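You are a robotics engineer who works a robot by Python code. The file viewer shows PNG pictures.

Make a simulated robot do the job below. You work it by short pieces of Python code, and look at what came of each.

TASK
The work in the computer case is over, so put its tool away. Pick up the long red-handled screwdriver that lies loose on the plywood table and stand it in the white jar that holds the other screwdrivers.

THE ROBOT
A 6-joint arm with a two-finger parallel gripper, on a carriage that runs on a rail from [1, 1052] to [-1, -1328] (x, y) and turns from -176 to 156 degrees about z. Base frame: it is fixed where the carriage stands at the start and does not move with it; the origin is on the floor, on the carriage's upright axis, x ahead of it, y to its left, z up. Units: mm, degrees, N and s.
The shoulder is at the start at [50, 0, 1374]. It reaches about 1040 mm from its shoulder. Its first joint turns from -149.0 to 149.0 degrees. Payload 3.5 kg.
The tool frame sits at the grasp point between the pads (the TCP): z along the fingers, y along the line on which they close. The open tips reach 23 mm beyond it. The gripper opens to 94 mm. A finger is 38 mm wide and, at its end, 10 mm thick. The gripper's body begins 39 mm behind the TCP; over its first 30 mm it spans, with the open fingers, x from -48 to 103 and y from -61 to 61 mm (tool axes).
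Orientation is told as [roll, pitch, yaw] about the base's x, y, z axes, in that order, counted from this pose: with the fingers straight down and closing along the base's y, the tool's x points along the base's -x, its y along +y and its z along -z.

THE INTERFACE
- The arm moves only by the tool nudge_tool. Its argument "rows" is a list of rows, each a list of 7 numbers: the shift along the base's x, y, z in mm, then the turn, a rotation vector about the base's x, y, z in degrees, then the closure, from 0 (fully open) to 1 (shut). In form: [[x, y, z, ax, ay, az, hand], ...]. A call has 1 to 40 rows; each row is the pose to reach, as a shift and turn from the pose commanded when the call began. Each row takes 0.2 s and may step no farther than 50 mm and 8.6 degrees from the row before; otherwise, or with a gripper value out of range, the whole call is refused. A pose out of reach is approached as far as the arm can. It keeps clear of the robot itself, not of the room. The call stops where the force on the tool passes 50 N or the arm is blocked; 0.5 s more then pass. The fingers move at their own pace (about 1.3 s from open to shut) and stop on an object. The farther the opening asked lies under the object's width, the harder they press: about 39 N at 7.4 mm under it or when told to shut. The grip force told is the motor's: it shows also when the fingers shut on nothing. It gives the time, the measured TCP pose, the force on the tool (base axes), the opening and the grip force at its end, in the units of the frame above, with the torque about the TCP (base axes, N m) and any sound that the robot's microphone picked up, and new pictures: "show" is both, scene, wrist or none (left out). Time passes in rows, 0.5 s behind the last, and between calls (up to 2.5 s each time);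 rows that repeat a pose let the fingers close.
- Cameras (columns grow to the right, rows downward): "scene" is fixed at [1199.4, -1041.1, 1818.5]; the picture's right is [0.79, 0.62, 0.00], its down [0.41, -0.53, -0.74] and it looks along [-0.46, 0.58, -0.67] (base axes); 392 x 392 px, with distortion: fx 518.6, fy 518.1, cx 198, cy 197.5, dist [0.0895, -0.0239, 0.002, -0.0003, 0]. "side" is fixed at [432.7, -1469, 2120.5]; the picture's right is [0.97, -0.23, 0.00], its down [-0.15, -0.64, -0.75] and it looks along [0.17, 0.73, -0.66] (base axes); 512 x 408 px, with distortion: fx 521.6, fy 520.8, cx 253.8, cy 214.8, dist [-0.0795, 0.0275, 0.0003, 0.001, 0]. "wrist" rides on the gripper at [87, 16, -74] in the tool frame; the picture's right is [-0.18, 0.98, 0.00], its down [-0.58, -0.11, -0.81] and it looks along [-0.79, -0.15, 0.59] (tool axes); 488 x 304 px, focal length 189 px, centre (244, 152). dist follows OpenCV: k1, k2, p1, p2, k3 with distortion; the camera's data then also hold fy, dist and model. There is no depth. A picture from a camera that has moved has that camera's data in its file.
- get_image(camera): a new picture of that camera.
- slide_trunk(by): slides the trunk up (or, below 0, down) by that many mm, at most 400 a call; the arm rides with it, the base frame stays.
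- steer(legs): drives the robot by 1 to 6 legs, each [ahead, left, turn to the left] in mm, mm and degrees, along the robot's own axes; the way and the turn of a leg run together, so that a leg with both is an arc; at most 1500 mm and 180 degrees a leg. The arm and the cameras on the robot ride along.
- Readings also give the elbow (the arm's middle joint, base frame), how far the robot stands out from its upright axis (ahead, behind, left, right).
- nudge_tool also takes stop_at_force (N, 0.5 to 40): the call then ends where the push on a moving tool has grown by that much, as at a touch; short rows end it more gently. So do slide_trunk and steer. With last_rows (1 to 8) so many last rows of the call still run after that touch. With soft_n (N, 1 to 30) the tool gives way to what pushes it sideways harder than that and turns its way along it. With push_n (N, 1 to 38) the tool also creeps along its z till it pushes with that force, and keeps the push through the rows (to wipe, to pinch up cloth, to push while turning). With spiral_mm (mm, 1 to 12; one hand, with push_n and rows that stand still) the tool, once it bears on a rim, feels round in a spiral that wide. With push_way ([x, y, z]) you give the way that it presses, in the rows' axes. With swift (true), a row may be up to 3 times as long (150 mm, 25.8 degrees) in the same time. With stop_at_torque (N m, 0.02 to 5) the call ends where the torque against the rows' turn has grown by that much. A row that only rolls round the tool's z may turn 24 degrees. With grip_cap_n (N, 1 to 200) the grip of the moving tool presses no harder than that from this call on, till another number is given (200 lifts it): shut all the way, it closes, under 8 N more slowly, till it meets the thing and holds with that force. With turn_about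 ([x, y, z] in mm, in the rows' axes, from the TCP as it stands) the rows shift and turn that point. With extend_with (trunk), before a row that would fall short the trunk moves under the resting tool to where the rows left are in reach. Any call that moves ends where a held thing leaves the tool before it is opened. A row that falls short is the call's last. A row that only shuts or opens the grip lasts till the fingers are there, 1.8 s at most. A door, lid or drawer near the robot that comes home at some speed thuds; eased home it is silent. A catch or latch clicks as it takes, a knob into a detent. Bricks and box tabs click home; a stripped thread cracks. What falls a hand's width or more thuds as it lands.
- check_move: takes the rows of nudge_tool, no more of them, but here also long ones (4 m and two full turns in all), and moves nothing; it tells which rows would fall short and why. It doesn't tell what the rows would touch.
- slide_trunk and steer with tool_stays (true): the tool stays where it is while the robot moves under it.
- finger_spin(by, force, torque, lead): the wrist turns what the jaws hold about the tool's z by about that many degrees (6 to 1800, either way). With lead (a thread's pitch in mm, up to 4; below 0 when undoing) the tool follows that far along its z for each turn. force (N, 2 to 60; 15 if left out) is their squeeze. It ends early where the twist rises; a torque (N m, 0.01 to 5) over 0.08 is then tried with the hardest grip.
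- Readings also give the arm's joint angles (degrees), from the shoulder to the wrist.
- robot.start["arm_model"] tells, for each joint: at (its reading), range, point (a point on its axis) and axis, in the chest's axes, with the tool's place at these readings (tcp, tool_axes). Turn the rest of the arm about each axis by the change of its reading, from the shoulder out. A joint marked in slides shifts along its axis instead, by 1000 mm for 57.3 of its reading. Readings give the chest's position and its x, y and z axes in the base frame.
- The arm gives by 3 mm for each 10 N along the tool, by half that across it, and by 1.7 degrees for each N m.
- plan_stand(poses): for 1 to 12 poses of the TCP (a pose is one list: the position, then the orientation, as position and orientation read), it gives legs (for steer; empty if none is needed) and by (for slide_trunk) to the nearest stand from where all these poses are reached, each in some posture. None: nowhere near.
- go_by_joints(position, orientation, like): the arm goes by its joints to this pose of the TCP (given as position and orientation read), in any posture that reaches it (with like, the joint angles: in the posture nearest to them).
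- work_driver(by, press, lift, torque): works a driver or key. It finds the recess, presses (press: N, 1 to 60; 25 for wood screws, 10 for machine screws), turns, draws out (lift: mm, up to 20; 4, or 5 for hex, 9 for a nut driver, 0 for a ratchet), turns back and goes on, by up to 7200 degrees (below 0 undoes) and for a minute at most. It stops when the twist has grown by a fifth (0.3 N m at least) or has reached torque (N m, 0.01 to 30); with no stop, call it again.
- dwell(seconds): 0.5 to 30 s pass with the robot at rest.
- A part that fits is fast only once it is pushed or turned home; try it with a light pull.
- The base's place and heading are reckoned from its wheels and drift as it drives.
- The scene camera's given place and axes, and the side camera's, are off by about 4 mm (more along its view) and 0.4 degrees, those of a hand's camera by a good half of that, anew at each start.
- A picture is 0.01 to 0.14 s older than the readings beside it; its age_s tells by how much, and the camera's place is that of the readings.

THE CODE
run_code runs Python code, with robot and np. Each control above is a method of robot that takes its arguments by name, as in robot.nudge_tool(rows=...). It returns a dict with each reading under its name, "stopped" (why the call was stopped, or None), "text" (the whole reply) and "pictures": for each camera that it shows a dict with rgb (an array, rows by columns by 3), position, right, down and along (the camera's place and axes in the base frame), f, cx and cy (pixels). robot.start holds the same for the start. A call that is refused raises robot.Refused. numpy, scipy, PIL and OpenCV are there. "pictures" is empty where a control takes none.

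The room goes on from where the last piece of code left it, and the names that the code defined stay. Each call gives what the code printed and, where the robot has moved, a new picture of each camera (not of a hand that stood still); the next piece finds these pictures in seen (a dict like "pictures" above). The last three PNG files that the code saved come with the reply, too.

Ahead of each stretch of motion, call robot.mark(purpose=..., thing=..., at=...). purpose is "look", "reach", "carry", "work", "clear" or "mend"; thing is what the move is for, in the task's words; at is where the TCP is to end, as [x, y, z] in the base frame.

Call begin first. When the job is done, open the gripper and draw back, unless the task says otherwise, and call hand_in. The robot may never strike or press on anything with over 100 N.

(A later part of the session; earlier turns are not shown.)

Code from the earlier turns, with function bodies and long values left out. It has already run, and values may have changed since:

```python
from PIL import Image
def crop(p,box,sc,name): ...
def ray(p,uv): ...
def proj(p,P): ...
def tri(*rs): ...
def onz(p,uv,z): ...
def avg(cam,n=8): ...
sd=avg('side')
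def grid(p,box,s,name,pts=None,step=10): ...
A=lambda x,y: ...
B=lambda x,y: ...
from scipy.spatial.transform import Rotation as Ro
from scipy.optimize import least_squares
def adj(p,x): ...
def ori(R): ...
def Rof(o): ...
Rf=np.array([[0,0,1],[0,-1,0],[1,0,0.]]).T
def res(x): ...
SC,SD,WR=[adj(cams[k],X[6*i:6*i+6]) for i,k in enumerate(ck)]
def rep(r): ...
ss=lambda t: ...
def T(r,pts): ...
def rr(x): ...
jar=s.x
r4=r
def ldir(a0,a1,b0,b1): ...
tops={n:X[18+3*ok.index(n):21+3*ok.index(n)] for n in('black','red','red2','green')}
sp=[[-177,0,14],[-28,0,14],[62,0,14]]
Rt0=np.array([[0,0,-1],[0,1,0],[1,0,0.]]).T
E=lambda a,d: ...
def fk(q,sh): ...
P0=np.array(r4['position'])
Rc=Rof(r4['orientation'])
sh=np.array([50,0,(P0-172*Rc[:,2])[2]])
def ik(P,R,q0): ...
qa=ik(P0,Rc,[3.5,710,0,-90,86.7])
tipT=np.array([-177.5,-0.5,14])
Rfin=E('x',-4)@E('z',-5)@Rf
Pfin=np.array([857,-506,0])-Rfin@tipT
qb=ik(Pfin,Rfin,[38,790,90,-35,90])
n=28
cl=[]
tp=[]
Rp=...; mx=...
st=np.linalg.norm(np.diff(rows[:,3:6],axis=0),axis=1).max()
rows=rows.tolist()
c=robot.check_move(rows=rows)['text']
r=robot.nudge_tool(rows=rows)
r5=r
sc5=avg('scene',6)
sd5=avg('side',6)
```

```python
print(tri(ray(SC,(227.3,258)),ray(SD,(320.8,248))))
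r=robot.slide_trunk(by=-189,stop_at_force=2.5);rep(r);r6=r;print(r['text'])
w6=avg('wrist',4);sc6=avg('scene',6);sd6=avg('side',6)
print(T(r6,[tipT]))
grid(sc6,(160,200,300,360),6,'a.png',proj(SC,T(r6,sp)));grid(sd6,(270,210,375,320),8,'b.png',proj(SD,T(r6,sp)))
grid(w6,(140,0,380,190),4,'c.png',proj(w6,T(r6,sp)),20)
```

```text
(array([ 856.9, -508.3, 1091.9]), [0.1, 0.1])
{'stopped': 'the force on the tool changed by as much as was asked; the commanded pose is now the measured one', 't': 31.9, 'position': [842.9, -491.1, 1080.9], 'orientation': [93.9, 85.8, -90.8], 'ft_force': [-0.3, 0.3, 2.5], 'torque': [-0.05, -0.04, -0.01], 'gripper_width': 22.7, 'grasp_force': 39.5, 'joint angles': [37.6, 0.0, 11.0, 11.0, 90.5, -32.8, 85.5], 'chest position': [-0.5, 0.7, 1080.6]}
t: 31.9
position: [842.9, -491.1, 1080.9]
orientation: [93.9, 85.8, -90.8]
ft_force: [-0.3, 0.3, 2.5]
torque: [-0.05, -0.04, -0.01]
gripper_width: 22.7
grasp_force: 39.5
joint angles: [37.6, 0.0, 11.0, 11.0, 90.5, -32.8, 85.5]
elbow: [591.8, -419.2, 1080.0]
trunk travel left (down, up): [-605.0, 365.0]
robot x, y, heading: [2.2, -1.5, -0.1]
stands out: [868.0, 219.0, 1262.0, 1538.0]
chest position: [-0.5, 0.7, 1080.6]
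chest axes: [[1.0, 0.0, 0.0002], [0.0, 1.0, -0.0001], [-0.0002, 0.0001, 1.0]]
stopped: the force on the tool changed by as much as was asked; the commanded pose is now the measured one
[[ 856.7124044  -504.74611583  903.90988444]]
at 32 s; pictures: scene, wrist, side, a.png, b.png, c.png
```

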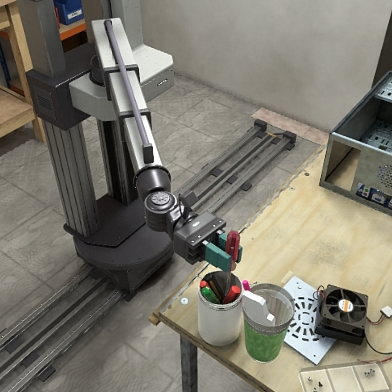

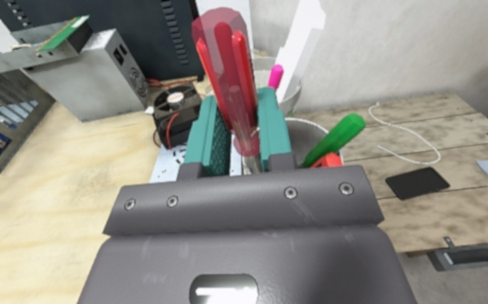

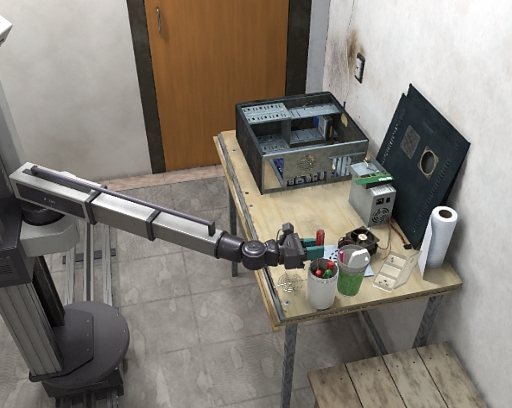

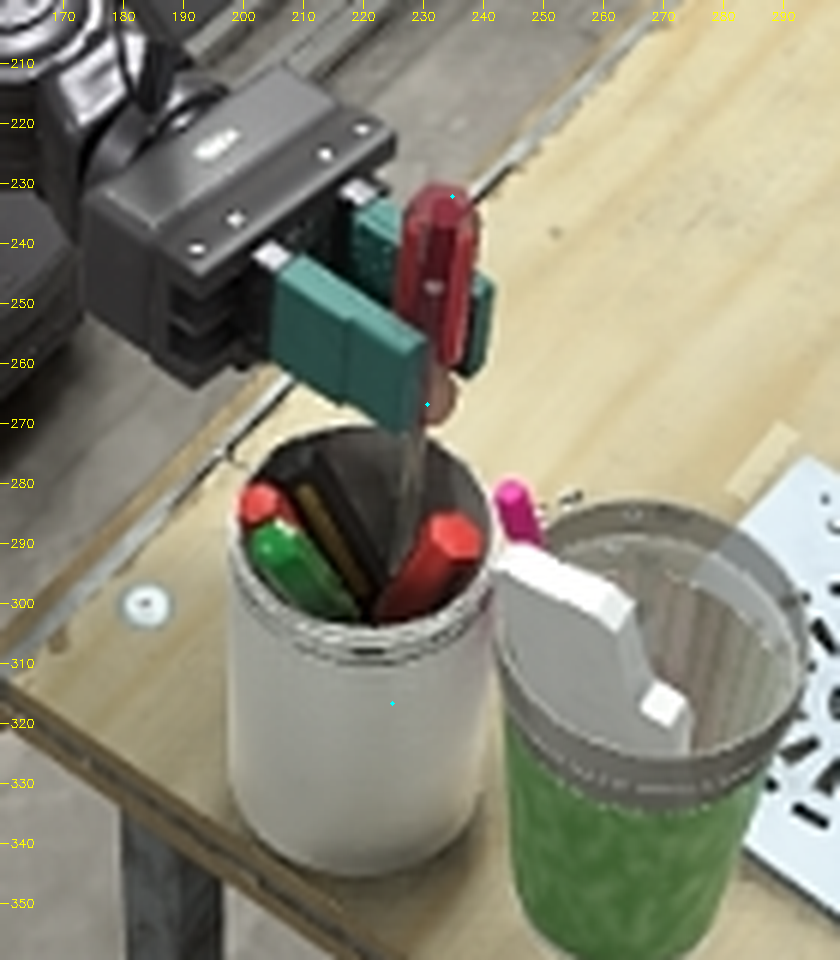

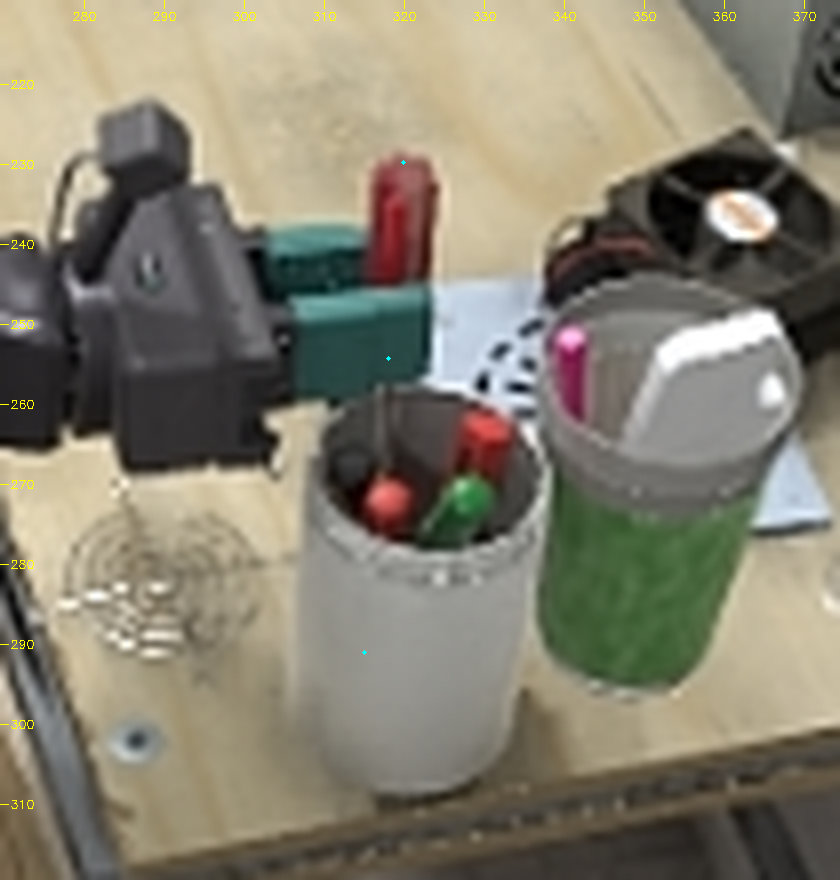

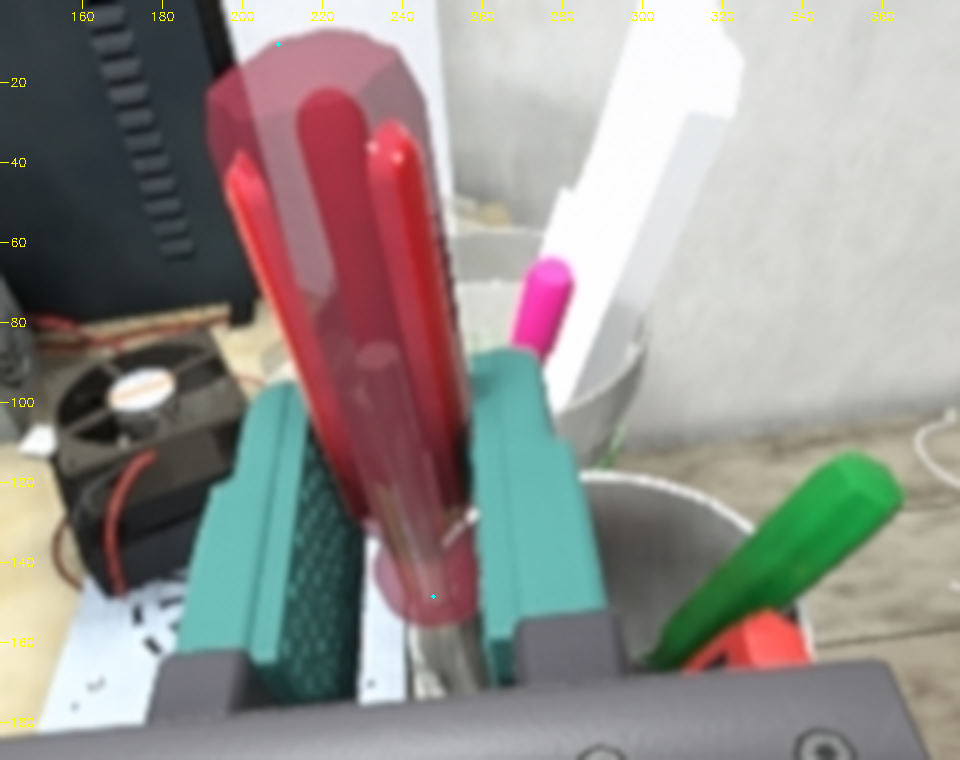

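```python
def pair(ps,box,s,name):
    Image.fromarray(np.hstack([np.array(Image.fromarray(p['rgb']).crop(box).resize(((box[2]-box[0])*s,(box[3]-box[1])*s),Image.LANCZOS)) for p in ps])).save(name)
pair([sc5,sc6],(180,250,255,352),8,'a.png');pair([sd5,sd6],(290,245,345,315),11,'b.png')
th=np.radians(np.arange(0,360,15));rim=np.c_[jar[0]+jar[3]*np.cos(th),jar[1]+jar[3]*np.sin(th),np.full(len(th),jar[2])]
grid(w6,(210,90,380,190),6,'c.png',proj(w6,rim),20)
```

```text
at 32 s; pictures: a.png, b.png, c.png
```

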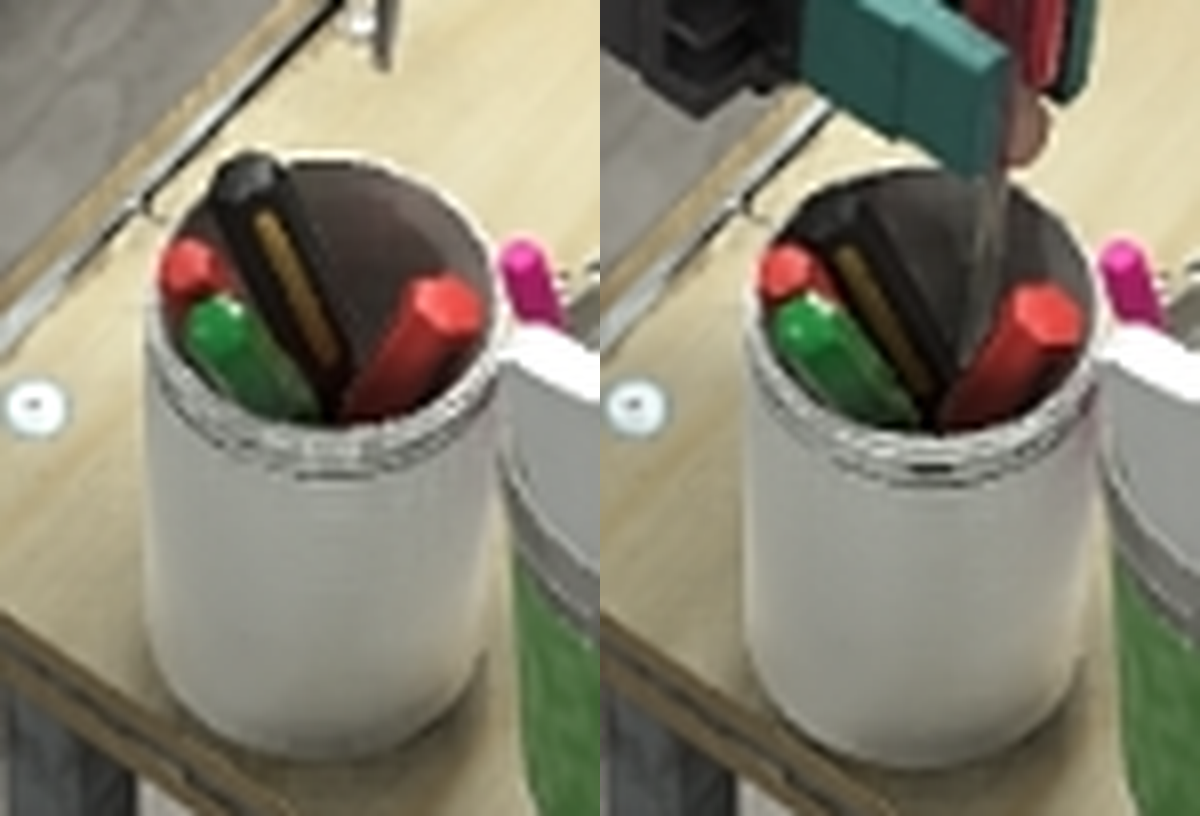

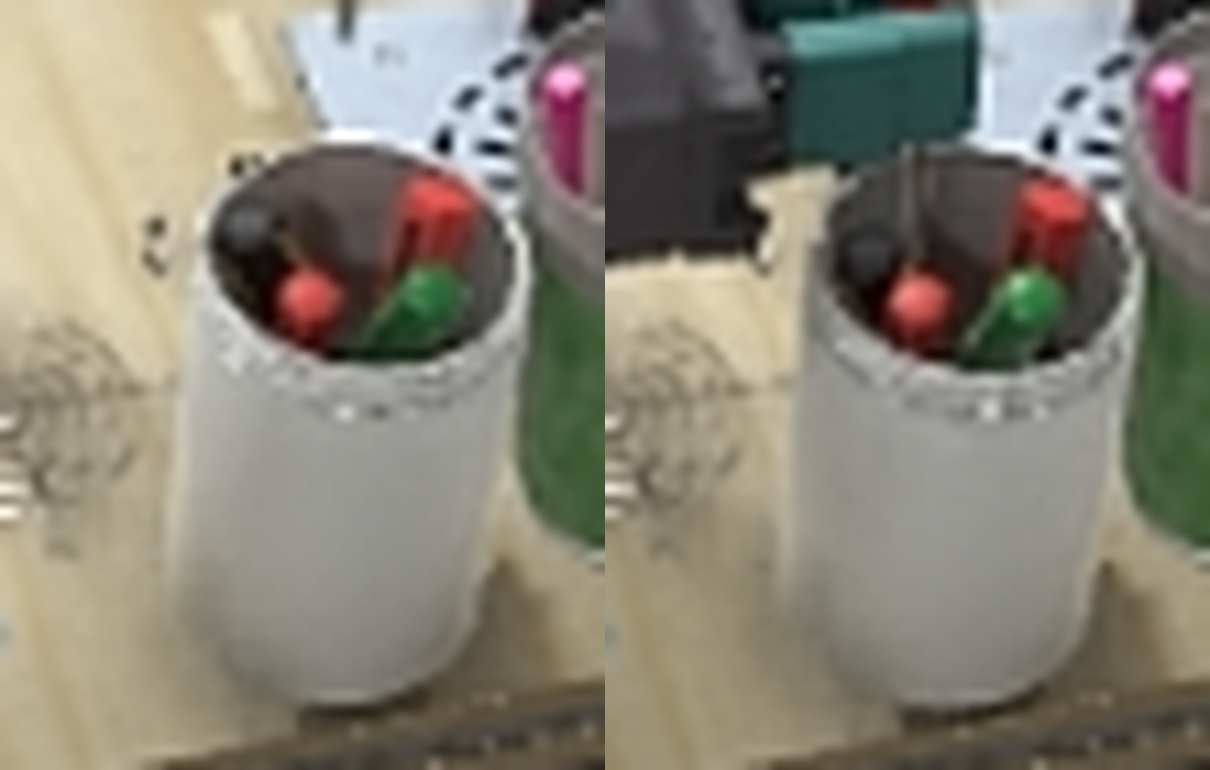

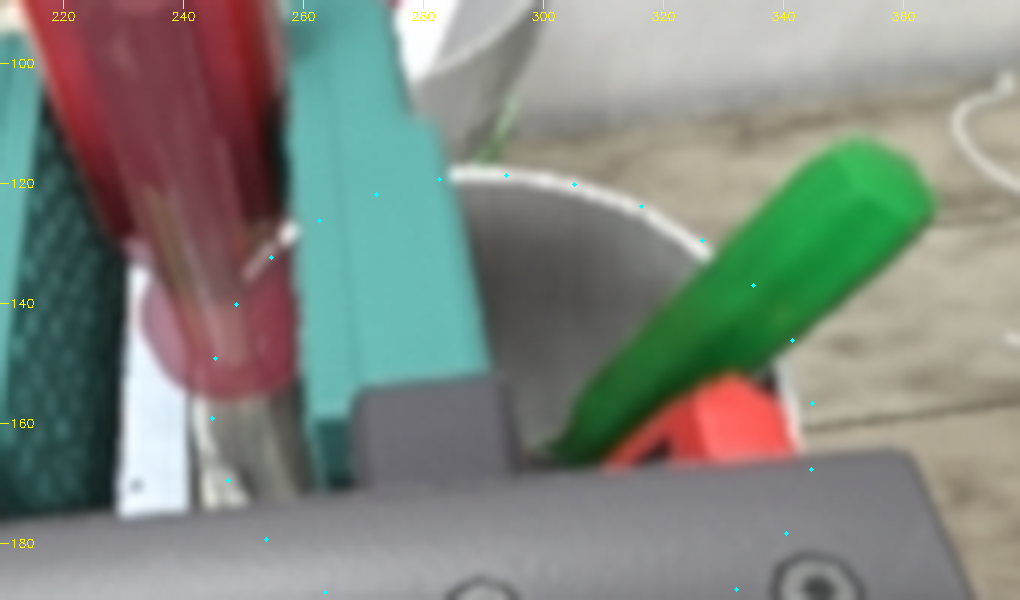

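```python
robot.mark(purpose='clear',thing='long red-handled screwdriver',at=[693,-478,1081])
rows=[[0,0,0,0,0,0,c] for c in (.72,.62,.48)]
n=10
for i in range(n):
    s=ss((i+1)/n);rows.append([-150*s,13*s,0,0,0,0,float(.48*(1-np.clip((s-.45)/.5,0,1)))])
print(robot.check_move(rows=rows)['text'])
r=robot.nudge_tool(rows=rows);rep(r);r7=r
w7=avg('wrist',4);sc7=avg('scene',6);sd7=avg('side',6)
grid(sc7,(160,200,300,360),6,'a.png');grid(sd7,(270,210,375,320),8,'b.png');grid(w7,(140,0,380,190),4,'c.png',None,20)
```

```text
every row is in reach
{'stopped': None, 't': 35.5, 'position': [692.9, -479.8, 1080.7], 'orientation': [95.5, 85.8, -89.4], 'ft_force': [0.6, -0.2, -0.4], 'torque': [0.03, -0.01, -0.01], 'gripper_width': 94.0, 'grasp_force': 0.2, 'joint angles': [44.6, 0.0, 7.5, 7.5, 90.6, -39.7, 85.4], 'chest position': [-0.3, 0.6, 1080.6]}
{"joints allow a turn about the tool's z of": [80.0, -250.0]}
at 36 s; pictures: scene, wrist, side, a.png, b.png, c.png
```

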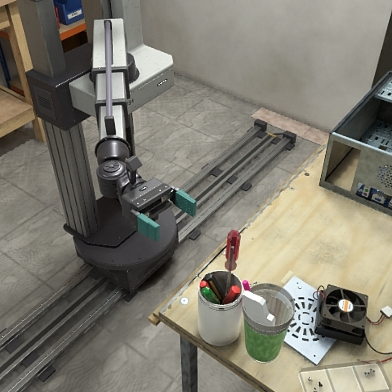

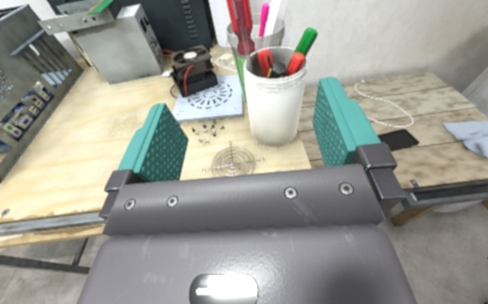

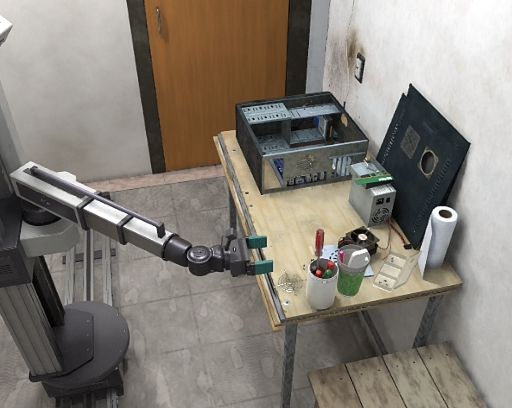

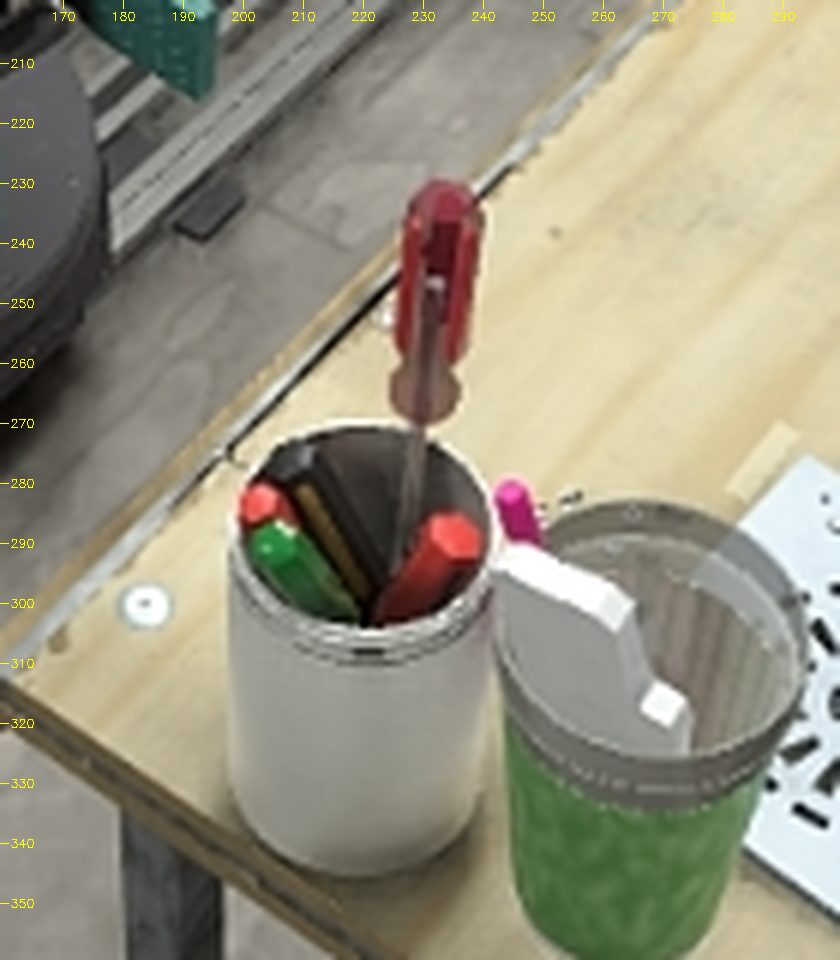

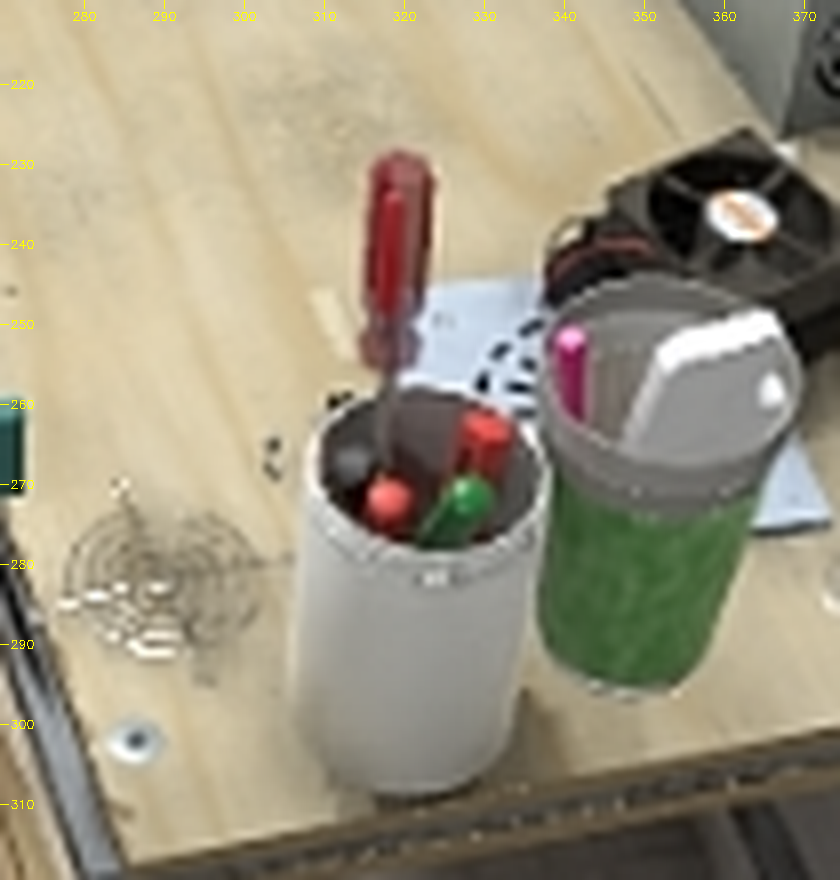

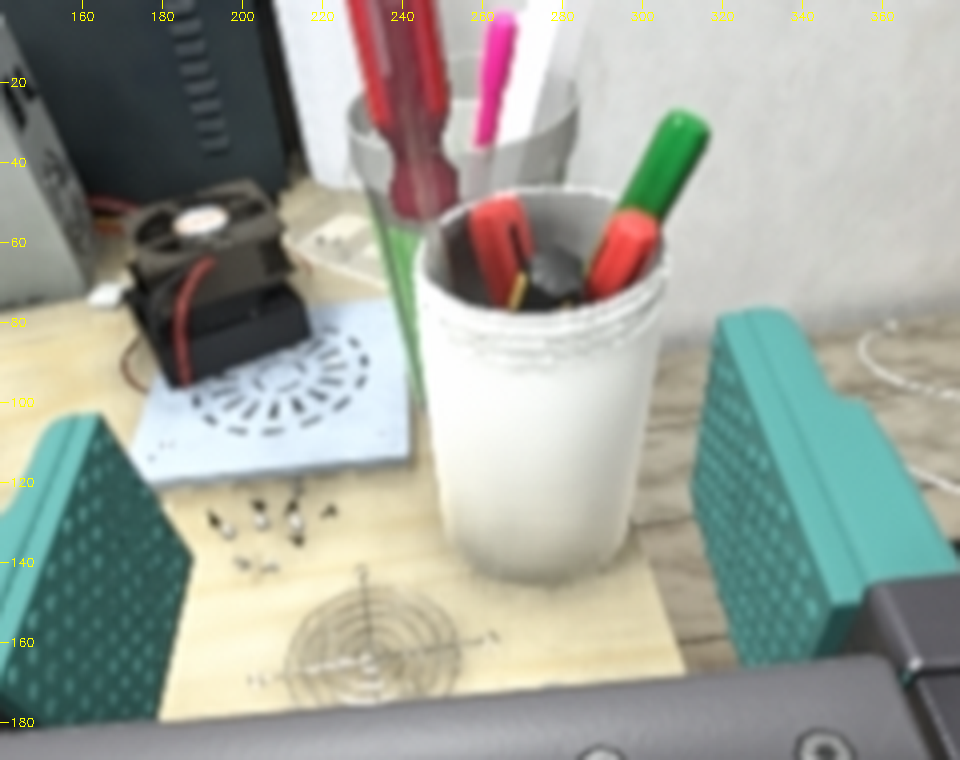

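```python
sc8=avg('scene',4);sd8=avg('side',4)
pair([sc7,sc8],(180,220,300,365),5,'a.png');pair([sd,sd8],(205,75,480,340),3,'b.png')
print('black now',tri(ray(SC,(208.3,276.5)),ray(SD,(313.3,267.8))),'was',tops['black'].round(0))
```

```text
black now (array([ 831.2, -531.4, 1041.6]), [0.0, 0.0]) was [ 830. -524. 1046.]
at 36 s; pictures: a.png, b.png
```

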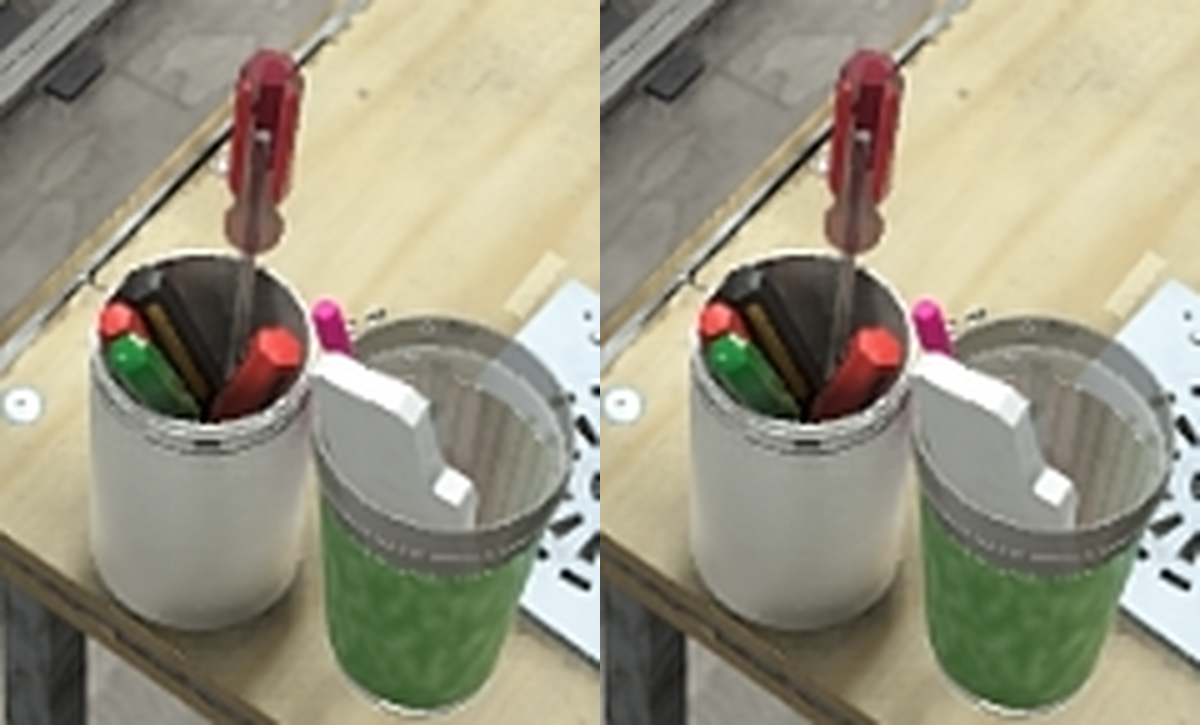

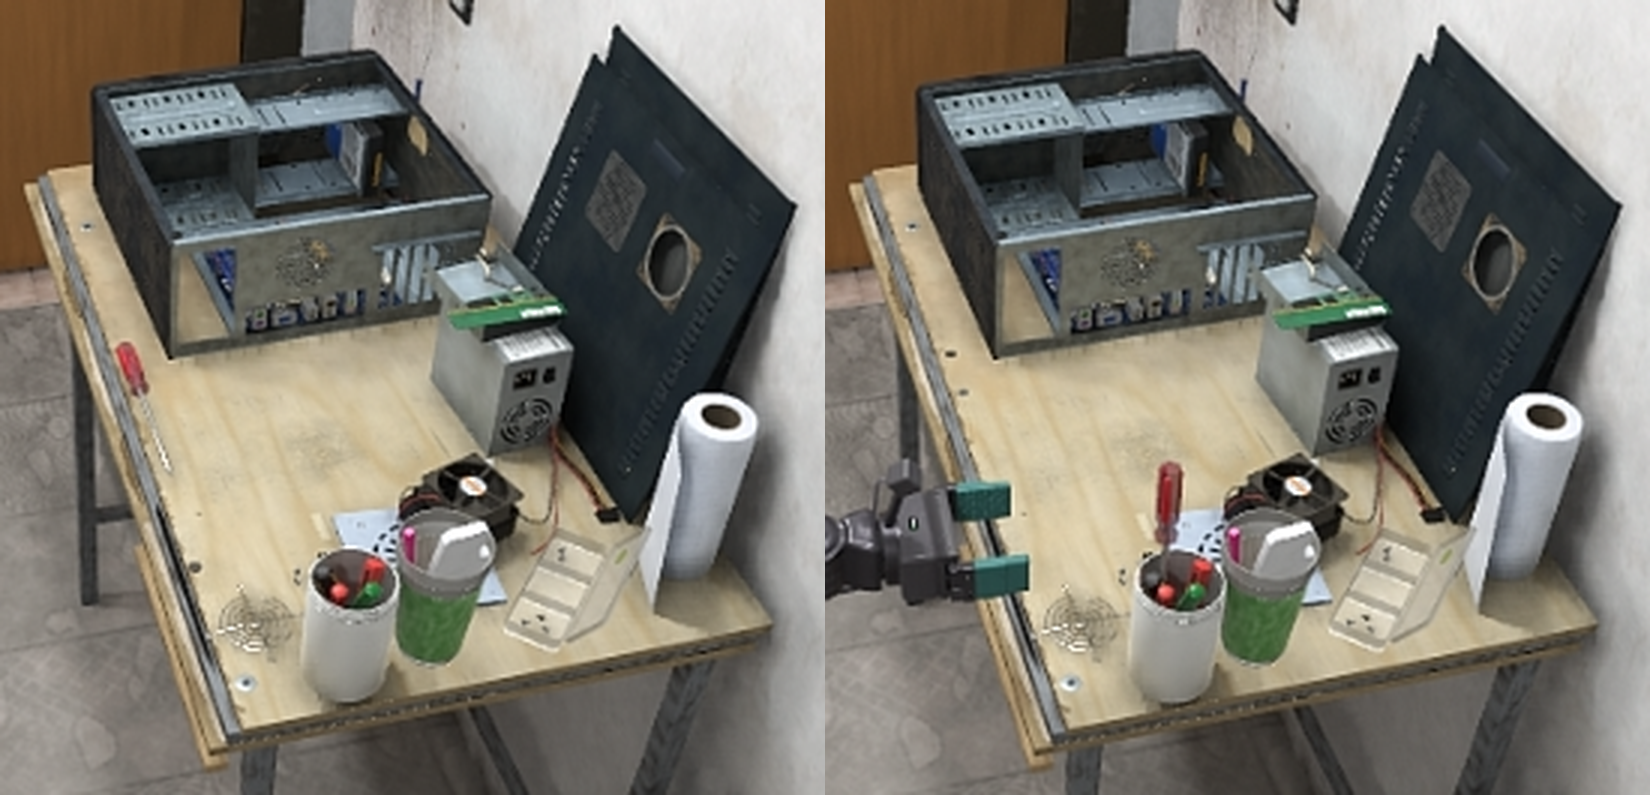

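Request:
hand_in()

```text
Handed in.
```

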